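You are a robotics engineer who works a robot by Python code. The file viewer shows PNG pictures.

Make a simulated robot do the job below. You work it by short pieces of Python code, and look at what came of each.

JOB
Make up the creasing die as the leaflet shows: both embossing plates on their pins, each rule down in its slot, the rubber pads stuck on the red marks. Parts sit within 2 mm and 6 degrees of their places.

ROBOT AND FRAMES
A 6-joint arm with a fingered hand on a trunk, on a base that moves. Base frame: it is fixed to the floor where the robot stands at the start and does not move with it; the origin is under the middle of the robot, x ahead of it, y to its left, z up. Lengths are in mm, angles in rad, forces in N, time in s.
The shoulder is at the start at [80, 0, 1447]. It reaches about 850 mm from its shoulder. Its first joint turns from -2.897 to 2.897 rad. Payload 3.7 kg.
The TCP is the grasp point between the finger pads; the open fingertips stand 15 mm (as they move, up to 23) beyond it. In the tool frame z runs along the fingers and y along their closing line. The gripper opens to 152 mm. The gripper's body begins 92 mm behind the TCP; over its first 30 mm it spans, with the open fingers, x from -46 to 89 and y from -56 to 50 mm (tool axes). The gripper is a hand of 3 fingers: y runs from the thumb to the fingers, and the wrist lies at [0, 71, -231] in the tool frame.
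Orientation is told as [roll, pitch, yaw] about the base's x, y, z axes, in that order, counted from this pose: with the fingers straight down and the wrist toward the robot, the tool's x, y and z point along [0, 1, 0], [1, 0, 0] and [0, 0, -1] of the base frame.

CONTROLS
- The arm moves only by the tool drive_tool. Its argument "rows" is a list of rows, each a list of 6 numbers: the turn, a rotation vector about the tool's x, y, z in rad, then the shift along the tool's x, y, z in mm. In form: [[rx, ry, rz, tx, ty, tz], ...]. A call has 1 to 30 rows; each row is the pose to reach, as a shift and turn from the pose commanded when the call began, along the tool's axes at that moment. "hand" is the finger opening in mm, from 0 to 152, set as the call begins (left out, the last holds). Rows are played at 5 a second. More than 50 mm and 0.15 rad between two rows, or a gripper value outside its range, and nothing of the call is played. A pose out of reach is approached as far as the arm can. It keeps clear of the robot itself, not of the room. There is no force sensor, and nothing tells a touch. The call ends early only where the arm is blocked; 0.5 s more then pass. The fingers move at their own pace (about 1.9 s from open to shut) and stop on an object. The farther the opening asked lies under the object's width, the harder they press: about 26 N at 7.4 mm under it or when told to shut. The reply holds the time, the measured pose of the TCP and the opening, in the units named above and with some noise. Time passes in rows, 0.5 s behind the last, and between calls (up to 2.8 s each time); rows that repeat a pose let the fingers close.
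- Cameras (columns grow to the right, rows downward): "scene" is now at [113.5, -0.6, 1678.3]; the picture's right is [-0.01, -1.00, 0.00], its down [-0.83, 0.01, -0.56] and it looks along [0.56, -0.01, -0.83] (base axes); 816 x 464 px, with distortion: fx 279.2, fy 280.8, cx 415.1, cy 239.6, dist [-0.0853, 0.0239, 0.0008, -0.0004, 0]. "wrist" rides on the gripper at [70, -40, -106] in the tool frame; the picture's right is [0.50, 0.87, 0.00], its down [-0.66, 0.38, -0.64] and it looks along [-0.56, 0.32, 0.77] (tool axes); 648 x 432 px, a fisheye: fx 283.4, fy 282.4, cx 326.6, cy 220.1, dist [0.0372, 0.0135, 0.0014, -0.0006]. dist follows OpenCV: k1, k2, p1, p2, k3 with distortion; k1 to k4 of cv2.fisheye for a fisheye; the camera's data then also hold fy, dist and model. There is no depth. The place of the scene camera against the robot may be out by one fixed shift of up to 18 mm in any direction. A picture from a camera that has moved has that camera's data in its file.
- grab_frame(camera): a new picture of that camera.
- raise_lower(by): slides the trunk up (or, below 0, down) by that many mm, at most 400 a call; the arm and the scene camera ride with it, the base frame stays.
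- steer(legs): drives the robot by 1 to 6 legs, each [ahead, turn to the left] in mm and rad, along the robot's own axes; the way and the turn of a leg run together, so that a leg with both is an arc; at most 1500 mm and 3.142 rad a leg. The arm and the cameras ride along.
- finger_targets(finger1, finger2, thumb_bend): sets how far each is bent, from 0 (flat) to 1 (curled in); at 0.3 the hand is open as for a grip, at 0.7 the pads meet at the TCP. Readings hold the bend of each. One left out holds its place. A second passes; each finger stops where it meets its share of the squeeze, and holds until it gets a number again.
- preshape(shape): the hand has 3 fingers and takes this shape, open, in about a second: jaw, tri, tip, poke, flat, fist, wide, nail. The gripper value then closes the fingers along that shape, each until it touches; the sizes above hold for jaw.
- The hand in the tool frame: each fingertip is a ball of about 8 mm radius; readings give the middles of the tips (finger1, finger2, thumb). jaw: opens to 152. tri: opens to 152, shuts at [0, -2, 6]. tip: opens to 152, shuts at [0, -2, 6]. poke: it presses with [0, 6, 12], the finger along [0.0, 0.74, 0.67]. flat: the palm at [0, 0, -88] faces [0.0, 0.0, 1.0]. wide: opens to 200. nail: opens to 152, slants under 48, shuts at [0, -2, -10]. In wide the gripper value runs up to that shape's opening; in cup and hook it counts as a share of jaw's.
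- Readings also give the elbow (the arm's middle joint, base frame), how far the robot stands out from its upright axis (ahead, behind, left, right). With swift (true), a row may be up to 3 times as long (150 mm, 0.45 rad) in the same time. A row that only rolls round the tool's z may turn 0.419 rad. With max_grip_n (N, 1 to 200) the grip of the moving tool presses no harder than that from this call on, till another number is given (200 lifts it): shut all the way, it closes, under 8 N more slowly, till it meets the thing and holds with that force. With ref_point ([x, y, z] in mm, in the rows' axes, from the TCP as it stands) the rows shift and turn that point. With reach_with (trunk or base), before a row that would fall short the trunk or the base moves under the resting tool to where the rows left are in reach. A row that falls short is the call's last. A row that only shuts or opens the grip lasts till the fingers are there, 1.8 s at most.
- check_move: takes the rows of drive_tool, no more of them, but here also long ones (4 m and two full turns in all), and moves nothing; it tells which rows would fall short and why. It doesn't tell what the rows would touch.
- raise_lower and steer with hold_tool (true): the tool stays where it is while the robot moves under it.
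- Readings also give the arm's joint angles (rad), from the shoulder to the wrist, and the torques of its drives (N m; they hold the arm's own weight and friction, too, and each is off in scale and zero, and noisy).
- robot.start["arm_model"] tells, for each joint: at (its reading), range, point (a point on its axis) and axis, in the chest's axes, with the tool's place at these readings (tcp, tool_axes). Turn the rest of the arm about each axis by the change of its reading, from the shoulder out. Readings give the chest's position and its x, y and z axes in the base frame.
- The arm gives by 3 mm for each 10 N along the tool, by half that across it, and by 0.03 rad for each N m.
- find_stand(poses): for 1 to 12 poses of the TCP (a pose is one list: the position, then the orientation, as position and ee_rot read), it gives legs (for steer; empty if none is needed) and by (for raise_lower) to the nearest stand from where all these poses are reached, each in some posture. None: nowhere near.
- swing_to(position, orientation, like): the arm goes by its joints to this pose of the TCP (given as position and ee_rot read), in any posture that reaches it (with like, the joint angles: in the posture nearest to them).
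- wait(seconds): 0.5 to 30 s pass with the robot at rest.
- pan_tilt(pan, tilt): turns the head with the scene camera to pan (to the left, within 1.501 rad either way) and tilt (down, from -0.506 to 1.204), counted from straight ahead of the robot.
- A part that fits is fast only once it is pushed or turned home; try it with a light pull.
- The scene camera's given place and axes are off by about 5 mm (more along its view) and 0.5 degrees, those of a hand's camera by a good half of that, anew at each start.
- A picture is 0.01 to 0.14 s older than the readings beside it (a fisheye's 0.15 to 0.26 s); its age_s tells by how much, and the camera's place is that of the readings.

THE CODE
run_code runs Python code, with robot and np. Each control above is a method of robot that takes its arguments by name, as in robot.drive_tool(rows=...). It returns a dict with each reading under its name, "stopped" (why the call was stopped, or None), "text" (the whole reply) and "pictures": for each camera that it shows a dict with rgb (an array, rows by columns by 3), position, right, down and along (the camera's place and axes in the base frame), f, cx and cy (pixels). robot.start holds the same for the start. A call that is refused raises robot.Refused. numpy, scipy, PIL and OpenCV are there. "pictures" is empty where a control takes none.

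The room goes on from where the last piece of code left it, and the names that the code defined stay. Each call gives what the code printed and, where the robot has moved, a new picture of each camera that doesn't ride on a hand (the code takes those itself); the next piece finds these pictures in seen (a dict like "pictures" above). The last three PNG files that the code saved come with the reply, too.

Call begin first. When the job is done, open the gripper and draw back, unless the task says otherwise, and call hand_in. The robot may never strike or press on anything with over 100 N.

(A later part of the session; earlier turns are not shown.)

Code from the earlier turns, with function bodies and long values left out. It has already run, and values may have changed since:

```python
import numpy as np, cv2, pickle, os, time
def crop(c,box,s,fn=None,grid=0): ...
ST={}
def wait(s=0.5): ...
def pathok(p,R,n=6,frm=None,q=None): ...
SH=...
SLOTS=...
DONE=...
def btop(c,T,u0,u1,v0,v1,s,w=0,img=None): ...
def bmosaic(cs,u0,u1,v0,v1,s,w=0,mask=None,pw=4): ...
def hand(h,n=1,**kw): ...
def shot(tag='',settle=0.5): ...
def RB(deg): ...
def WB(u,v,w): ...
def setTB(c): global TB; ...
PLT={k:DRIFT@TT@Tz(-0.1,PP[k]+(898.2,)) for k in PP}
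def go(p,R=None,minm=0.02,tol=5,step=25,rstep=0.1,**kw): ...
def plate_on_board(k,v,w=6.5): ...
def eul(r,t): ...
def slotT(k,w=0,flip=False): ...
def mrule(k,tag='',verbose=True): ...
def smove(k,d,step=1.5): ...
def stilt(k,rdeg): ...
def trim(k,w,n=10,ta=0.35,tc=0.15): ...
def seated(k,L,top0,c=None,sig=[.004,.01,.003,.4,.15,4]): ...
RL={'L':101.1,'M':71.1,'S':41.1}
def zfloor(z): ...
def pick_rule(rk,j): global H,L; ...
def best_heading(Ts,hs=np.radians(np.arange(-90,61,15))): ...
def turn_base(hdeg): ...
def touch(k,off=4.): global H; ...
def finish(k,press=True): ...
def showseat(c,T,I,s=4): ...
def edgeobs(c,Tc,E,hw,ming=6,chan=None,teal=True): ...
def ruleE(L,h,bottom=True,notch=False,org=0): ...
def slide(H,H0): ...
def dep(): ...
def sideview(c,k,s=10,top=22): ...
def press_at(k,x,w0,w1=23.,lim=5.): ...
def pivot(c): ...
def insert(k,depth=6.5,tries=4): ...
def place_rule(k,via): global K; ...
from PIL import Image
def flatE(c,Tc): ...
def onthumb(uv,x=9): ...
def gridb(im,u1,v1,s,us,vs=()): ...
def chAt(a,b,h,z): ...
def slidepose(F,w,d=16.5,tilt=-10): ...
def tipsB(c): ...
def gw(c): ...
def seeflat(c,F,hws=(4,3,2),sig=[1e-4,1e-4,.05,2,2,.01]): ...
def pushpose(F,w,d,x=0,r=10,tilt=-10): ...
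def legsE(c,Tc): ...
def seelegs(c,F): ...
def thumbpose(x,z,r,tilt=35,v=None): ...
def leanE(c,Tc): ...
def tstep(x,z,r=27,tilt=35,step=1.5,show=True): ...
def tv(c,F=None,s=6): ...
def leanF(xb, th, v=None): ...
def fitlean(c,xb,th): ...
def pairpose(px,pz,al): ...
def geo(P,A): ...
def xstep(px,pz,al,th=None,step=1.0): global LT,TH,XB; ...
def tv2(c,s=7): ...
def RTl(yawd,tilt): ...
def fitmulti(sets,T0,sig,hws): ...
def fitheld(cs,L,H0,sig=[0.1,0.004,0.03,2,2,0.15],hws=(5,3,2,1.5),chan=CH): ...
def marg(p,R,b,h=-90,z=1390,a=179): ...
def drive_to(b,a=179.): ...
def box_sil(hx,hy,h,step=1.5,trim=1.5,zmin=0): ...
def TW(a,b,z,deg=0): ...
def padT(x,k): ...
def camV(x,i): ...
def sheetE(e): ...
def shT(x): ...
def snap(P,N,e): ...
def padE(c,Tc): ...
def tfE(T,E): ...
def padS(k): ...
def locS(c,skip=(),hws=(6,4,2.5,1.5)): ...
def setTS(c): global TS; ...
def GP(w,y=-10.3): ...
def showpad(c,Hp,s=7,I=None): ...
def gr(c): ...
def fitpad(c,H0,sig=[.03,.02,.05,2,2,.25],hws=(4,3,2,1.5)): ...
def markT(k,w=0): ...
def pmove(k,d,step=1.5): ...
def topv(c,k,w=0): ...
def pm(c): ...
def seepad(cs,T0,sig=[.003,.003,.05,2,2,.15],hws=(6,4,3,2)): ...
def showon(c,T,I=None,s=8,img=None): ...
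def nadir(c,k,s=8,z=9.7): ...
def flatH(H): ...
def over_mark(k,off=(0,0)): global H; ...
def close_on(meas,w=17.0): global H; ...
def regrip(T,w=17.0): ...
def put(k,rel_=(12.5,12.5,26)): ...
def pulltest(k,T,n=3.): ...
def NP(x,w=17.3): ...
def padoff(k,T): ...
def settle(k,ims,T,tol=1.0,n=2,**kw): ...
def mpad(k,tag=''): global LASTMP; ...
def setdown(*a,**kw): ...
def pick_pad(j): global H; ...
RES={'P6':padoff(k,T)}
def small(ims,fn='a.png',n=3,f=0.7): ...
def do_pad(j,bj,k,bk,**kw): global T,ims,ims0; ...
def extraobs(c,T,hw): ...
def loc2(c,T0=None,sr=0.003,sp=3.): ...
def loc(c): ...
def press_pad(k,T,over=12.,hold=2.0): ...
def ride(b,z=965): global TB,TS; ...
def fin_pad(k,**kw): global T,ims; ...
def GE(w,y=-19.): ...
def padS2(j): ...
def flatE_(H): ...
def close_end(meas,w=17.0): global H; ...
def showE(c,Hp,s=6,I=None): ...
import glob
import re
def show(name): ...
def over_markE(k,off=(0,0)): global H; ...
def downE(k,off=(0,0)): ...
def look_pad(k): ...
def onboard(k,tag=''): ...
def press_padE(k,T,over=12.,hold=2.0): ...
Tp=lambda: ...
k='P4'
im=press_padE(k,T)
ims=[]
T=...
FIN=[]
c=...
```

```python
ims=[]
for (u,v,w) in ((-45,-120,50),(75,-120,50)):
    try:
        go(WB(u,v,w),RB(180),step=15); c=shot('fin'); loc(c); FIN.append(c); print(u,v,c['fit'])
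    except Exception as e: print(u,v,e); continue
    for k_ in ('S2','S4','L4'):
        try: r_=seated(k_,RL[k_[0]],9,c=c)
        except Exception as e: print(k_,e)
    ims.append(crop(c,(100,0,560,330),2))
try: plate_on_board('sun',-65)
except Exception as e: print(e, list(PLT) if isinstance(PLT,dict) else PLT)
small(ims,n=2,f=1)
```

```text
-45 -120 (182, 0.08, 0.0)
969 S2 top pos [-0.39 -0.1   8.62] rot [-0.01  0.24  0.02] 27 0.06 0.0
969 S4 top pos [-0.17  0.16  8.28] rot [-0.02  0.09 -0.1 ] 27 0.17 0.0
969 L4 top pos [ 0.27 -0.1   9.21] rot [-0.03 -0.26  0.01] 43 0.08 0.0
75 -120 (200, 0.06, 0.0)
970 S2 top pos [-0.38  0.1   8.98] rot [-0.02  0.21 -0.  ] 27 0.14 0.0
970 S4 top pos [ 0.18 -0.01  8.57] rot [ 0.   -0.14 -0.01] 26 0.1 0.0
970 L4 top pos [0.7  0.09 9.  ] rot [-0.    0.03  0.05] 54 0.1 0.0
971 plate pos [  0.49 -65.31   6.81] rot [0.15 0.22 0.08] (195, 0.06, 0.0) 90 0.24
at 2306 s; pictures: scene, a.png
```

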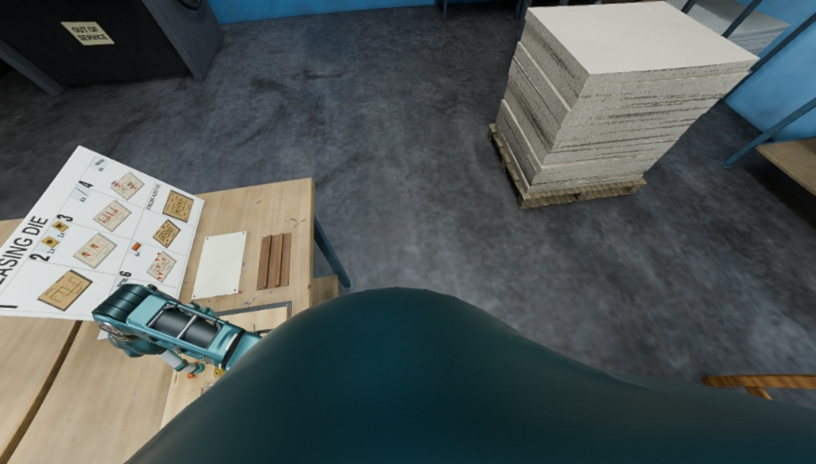

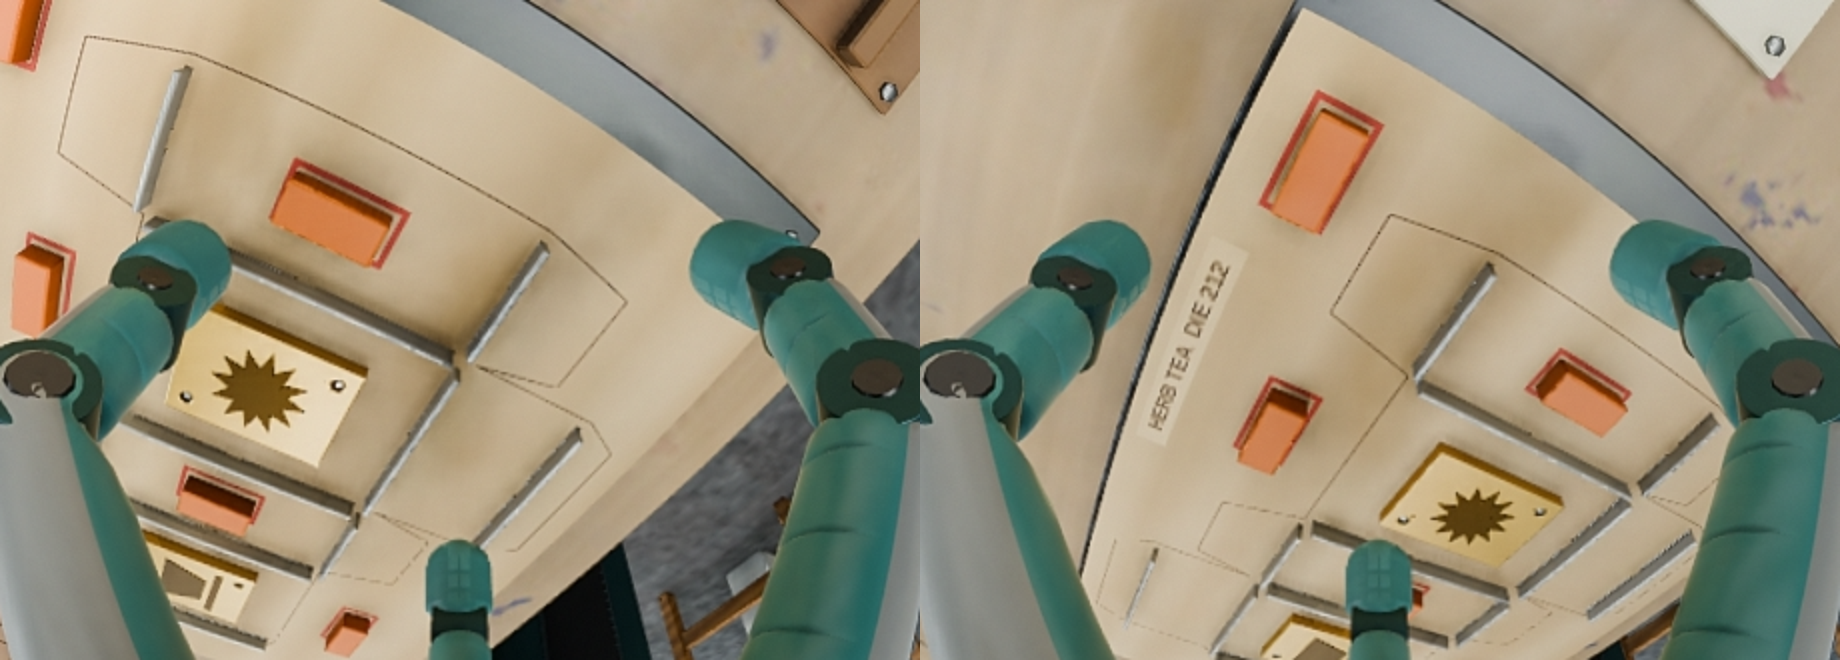

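```python
hand(40); ride(620); ims=[]
go(WB(0,60,70),RB(180),step=15); c=shot('fin'); loc(c); print(c['fit']); setTB(c)
for k_ in ('P3','P2','P1'):
    try:
        c,T=look_pad(k_); ims.append(topv(c,k_)); RES[k_]=padoff(k_,T)
    except Exception as e: print(k_,e)
hand(120); ims2=[]
for (u,v,w,ks) in ((-35,30,60,('S1','M2','M1','S3','L1','L2')),(10,90,60,('L1','L2','M1'))):
    try:
        go(WB(u,v,w),RB(180),step=15); c=shot('fin'); loc(c); FIN.append(c); print(u,v,c['fit'])
    except Exception as e: print(u,v,e); continue
    for k_ in ks:
        try: r_=seated(k_,RL[k_[0]],9,c=c)
        except Exception as e: print(k_,e)
    ims2.append(crop(c,(100,0,560,330),2))
try: plate_on_board('cup',65)
except Exception as e: print(e)
small(ims); small(ims2,fn='b.png',n=2,f=1); print(RES)
```

```text
base [174.7   620.7    -1.549]
(142, 0.06, 0.0)
P3 sits at along -0.29 across 0.75 yaw -1.0 size 29.1 x 13.2 rms 0.08 (152, 0.08, 0.0)
P2 sits at along -0.06 across 0.28 yaw -0.2 size 29.4 x 13.6 rms 0.23 (135, 0.05, 0.0)
P1 sits at along -0.66 across 0.10 yaw 0.5 size 29.2 x 13.3 rms 0.18 (74, 0.03, 0.0)
-35 30 (166, 0.07, 0.0)
976 S1 top pos [-0.16 -0.18  8.45] rot [-0.    0.29  0.01] 27 0.08 0.0
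976 M2 top pos [-0.21 -0.04  8.73] rot [-0.01  0.08 -0.04] 9 0.08 0.0
976 M1 top pos [-0.32 -0.03  8.61] rot [-0.    0.18 -0.05] 38 0.08 0.0
976 S3 top pos [-0.3   0.15  8.9 ] rot [ 0.    0.28 -0.01] 27 0.1 0.0
976 L1 top pos [-0.04 -0.    8.69] rot [-0.    0.06 -0.  ] 51 0.06 0.0
976 L2 top pos [-0.18 -0.24  9.23] rot [-0.02 -0.08  0.07] 60 0.07 0.0
10 90 (166, 0.08, 0.0)
977 L1 top pos [ 0.73 -0.01  8.4 ] rot [-0.    0.07  0.01] 56 0.07 0.0
977 L2 top pos [0.51 0.03 9.69] rot [ 0.   -0.02  0.04] 48 0.09 0.0
977 M1 top pos [-0.42 -0.08  8.46] rot [ 0.    0.41 -0.05] 34 0.08 0.0
978 plate pos [ 0.32 65.15  5.84] rot [-0.1  -0.65 -0.06] (165, 0.08, 0.0) 128 0.12
{'P6': (np.float64(0.7202861554455656), np.float64(0.2894492431327138)), 'P5': (np.float64(0.42240412952332784), np.float64(0.1480957690217902)), 'P2': (np.float64(0.2901557575587658), np.float64(0.18555865067570504)), 'P1': (np.float64(0.6702674791332951), np.float64(0.5354050287422205)), 'P3': (np.float64(0.8060819448073654), np.float64(1.0126811666211883)), 'P4': (np.float64(0.7364506231044099), np.float64(0.4821722330292092))}
at 2330 s; pictures: scene, a.png, b.png
```

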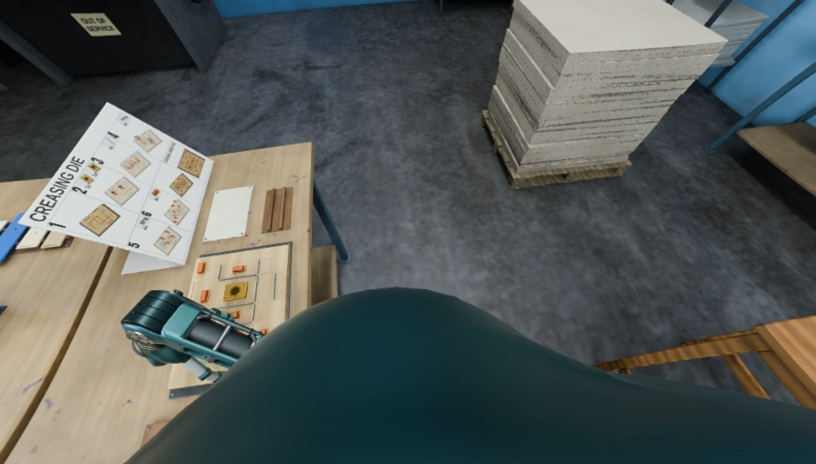

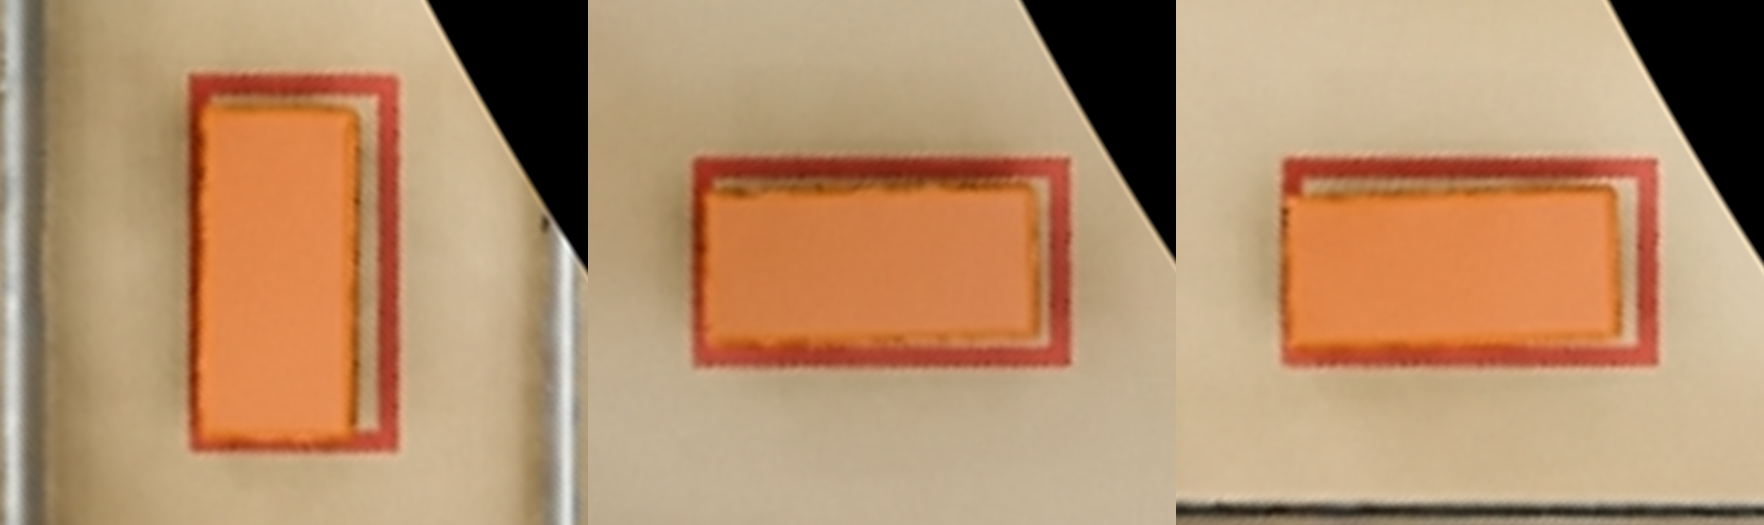

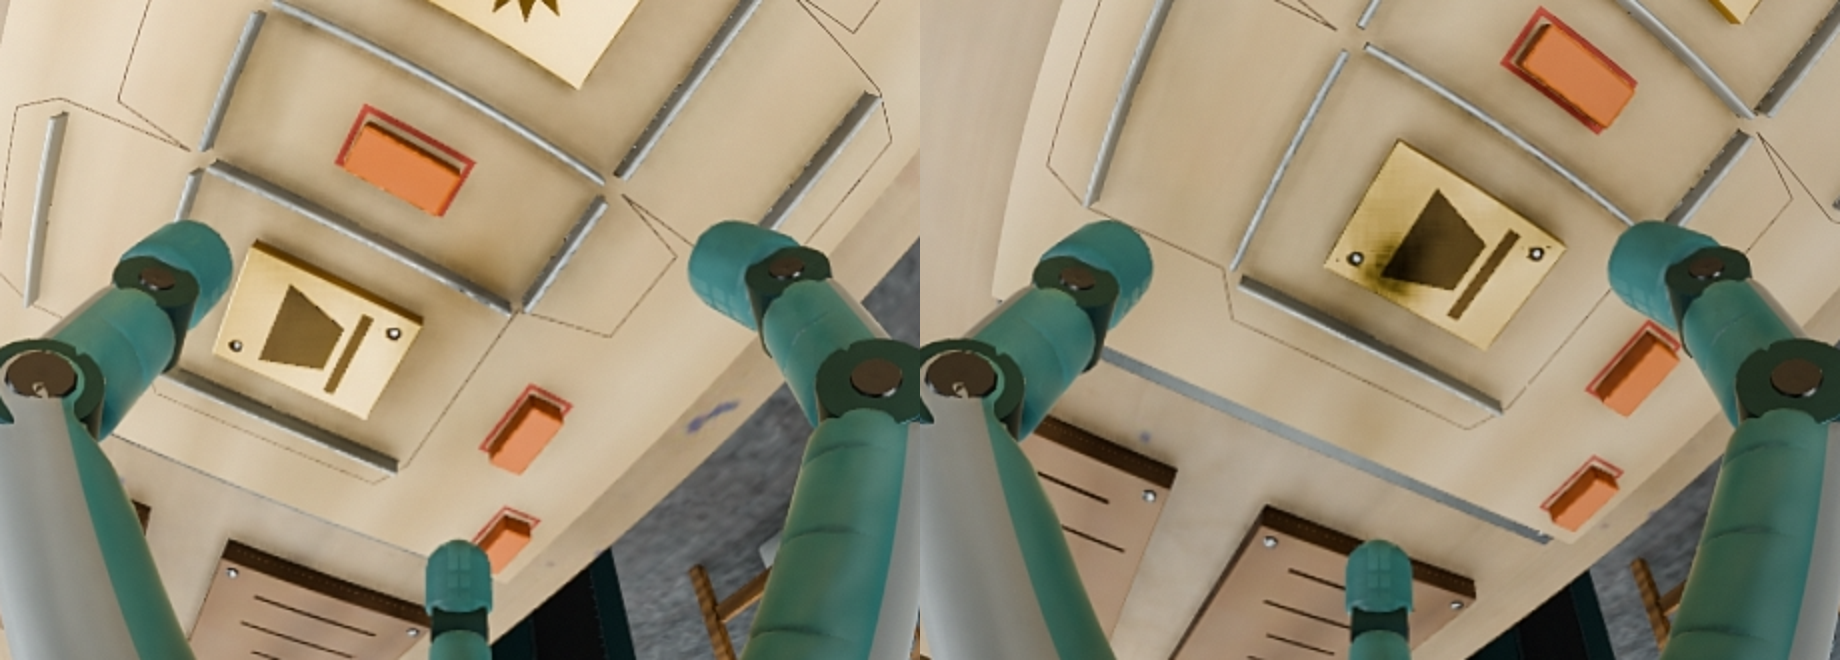

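```python
hand(152)
go(WB(-30,40,90),RB(180),step=15); go(WB(-30,30,150),RB(180),step=15); c=shot('fin'); loc(c); print(c['fit'])
c1=c
go(WB(-30,-50,150),RB(180),step=15); c2=shot('fin'); loc(c2); print(c2['fit'])
try:
    mo=bmosaic([c1,c2],-150,150,-200,175,3.5)
    Image.fromarray(mo if isinstance(mo,np.ndarray) else np.array(mo)).save('a.png')
except Exception as e: print(e); Image.fromarray(btop(c2,c2['T'],-150,150,-200,175,3.5)).save('a.png')
Image.fromarray(btop(c2,c2['T'],-150,150,-200,175,3.5)).save('b.png')
cl=[s for s in SH[925:945] if s['tag']=='pad'][0]
crop(cl,(470,20,648,230),7).rotate(200,expand=True,resample=Image.BICUBIC).resize((1300,1400)).save('c.png')
```

```text
(150, 0.05, 0.0)
(126, 0.05, 0.0)
at 2336 s; pictures: scene, a.png, b.png, c.png
```

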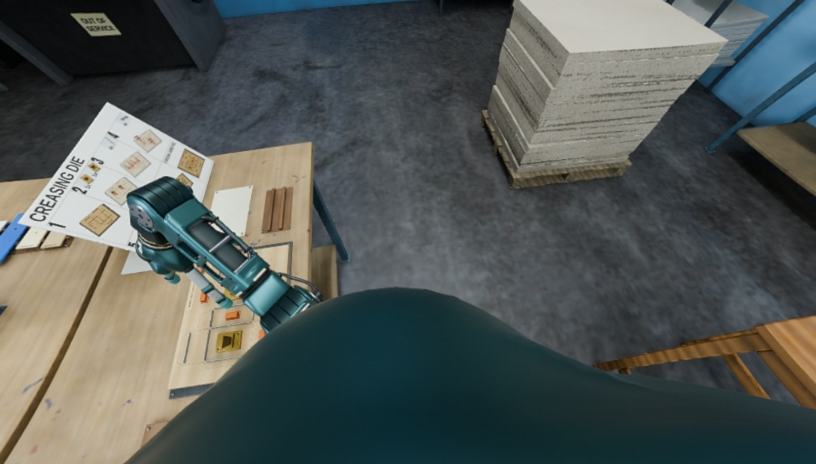

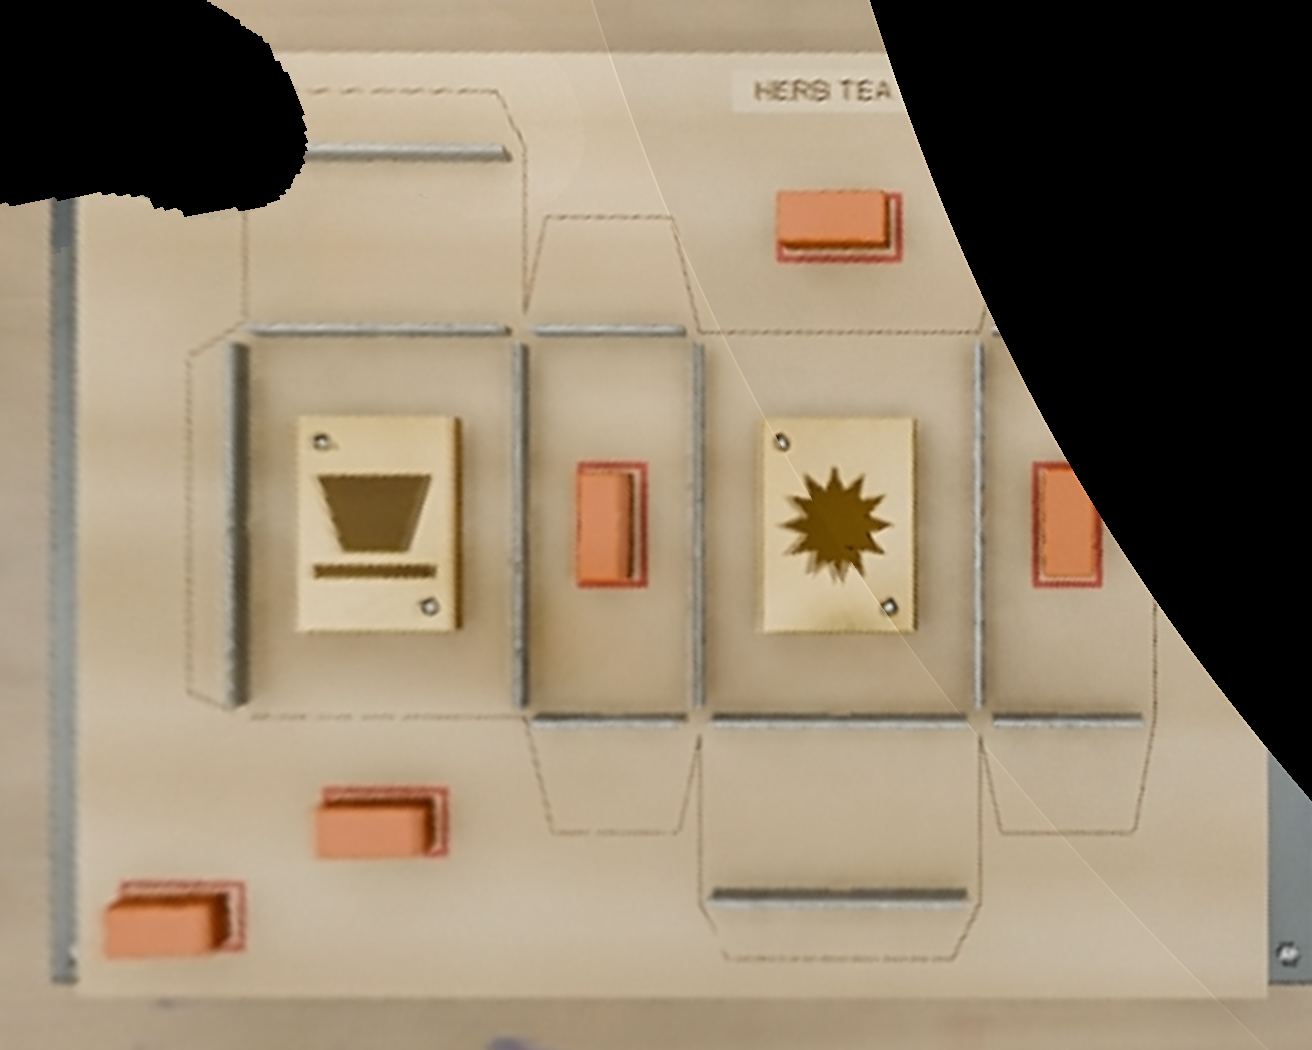

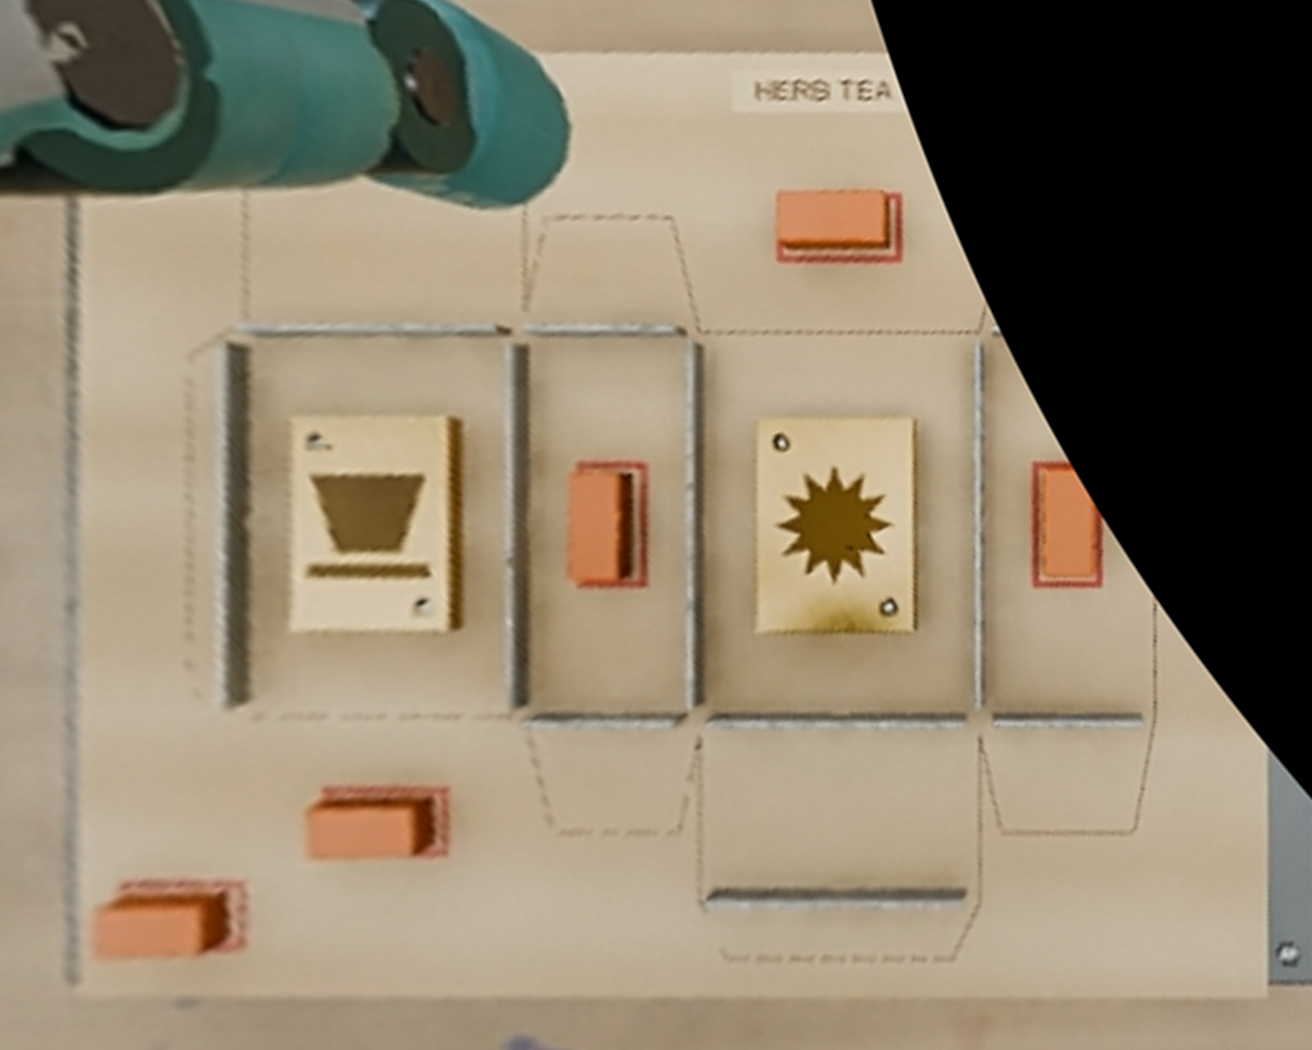

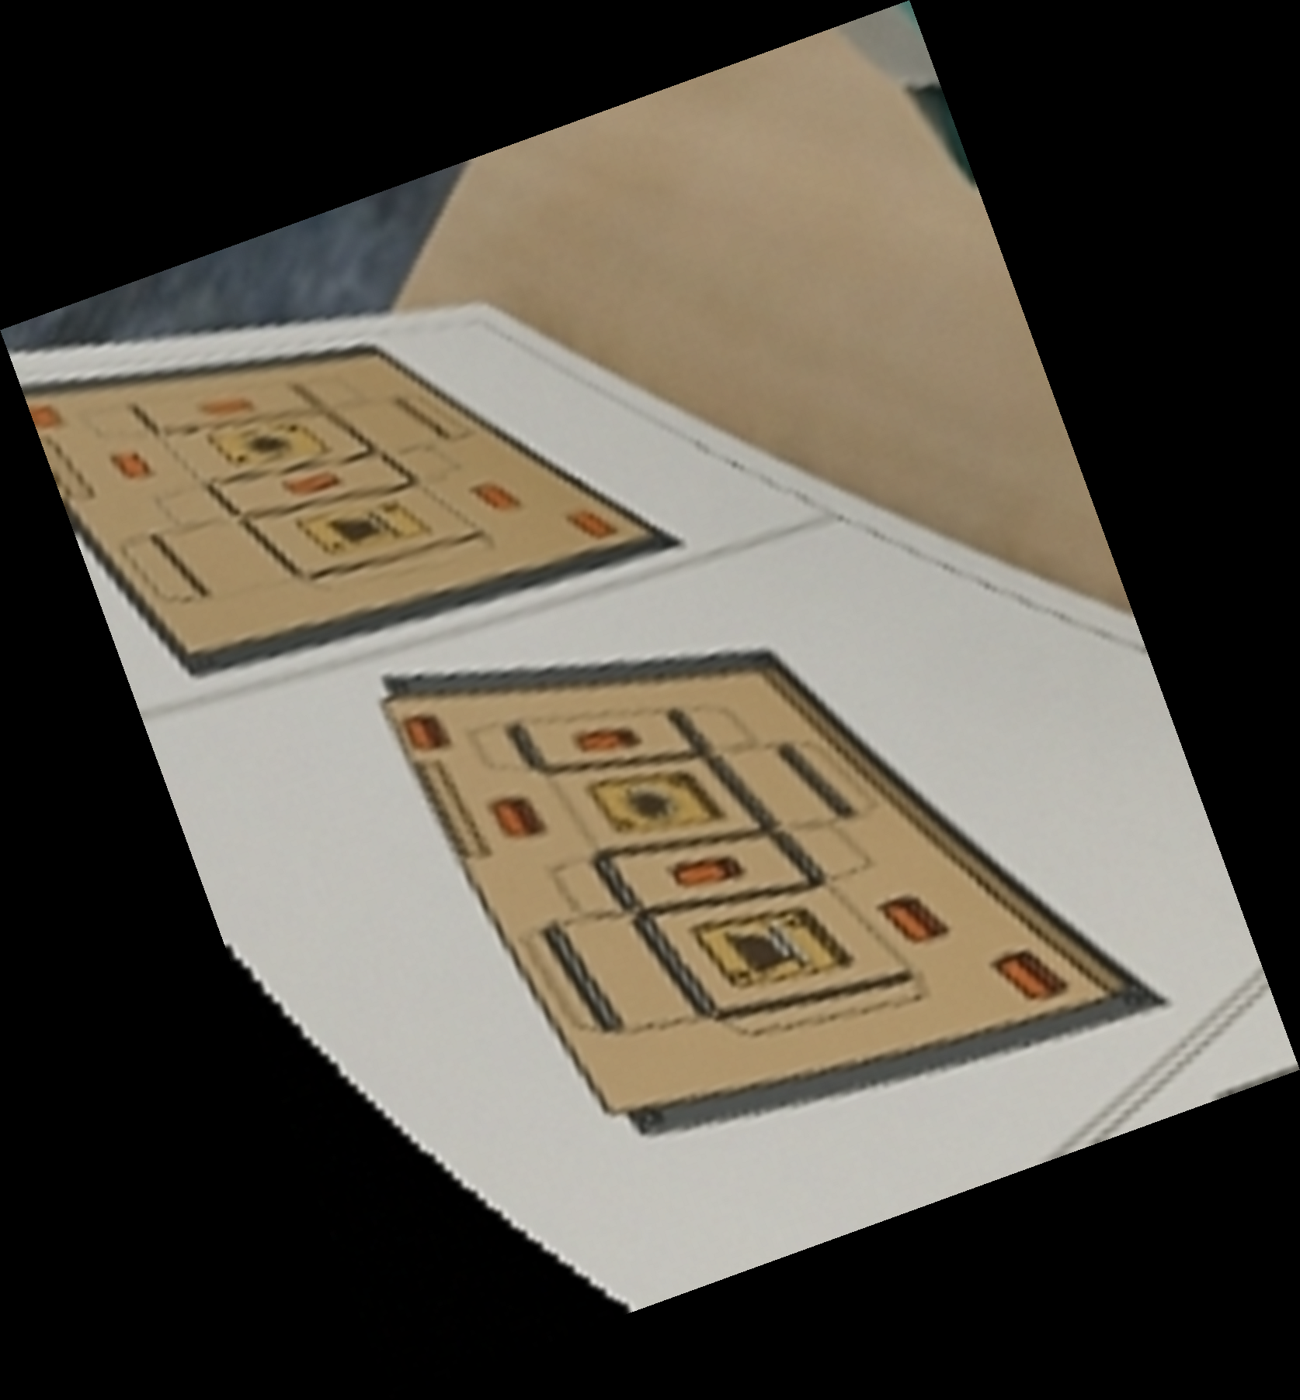

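```python
for tgt in ((-150,-60,200),(-130,-80,180),(-100,-80,170),(-60,-80,170)):
    ok=pathok(WB(*tgt),RB(180),6); print(tgt,ok[:3])
    if ok[0] and ok[1]>0.03 and ok[2]>0.3:
        try: go(WB(*tgt),RB(180),step=15); break
        except Exception as e: print(e)
wait(2); print(ST['position'],ST['grip_width'])
r=robot.pan_tilt(pan=0.9,tilt=0.95); c=robot.grab_frame(camera='scene')['pictures']['scene']; crop(c,(0,0,816,464),2,'a.png')
```

```text
(-150, -60, 200) (np.False_, np.float64(0.0), np.float64(1.71))
(-130, -80, 180) (np.True_, np.float64(0.04), np.float64(1.69))
[499.6, -5.9, 1080.4] 152.0
at 2342 s; pictures: scene, a.png
```

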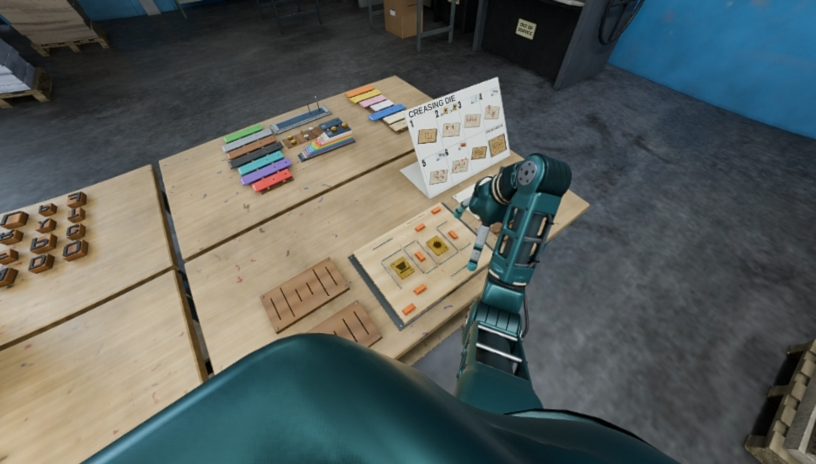

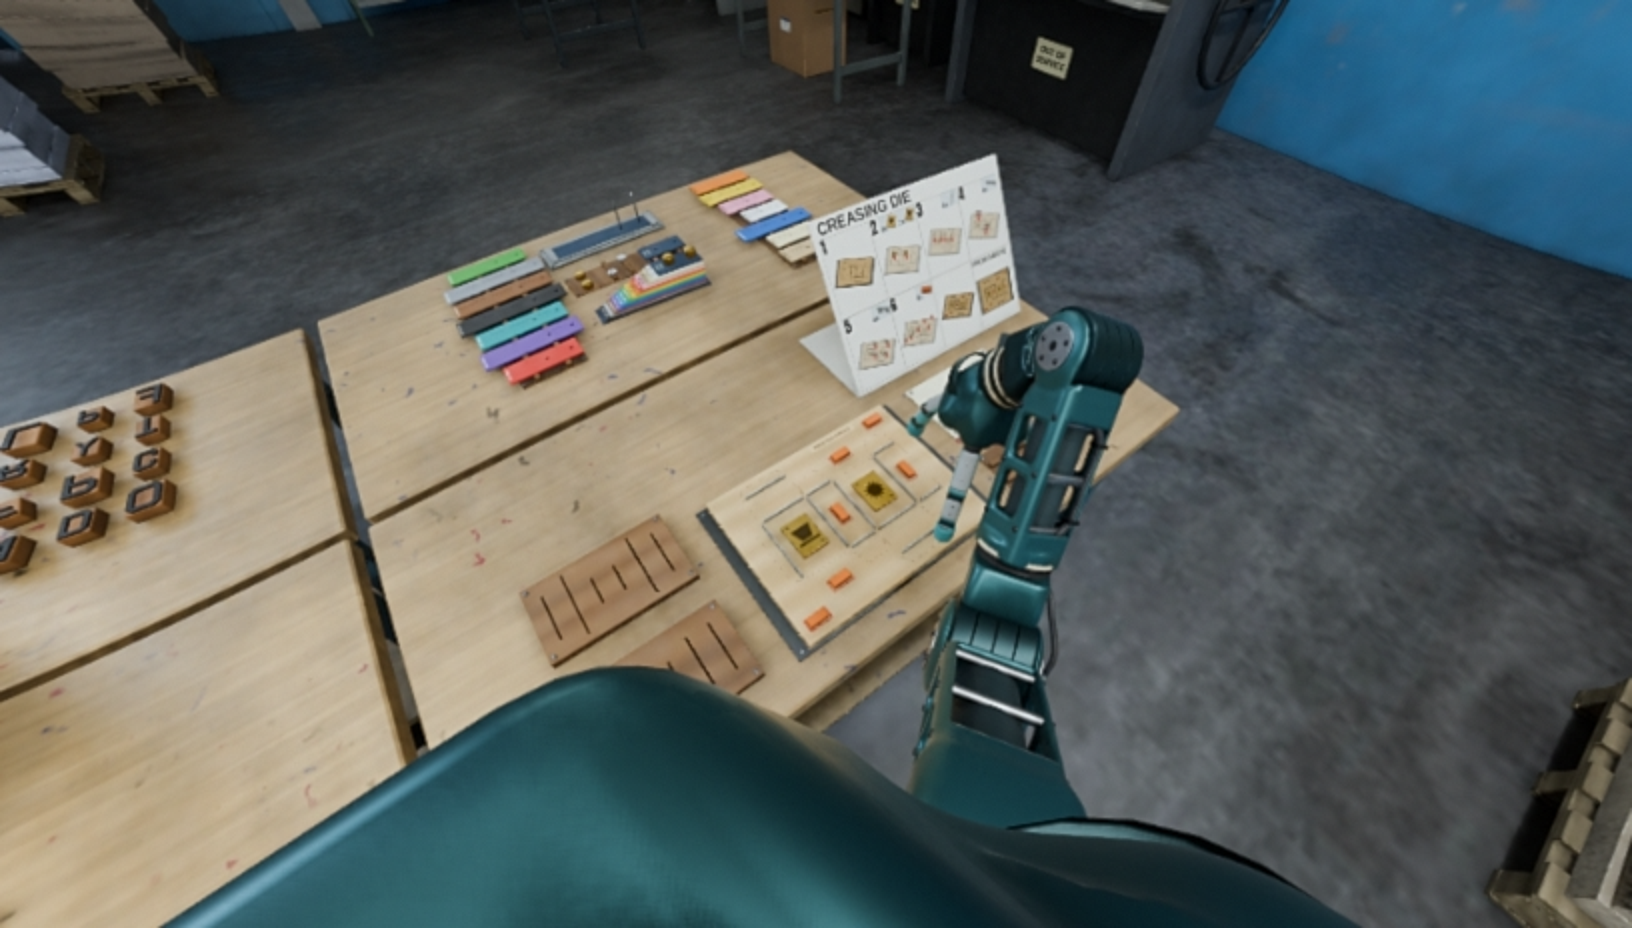

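Request:
hand_in()

```text
Handed in.
```

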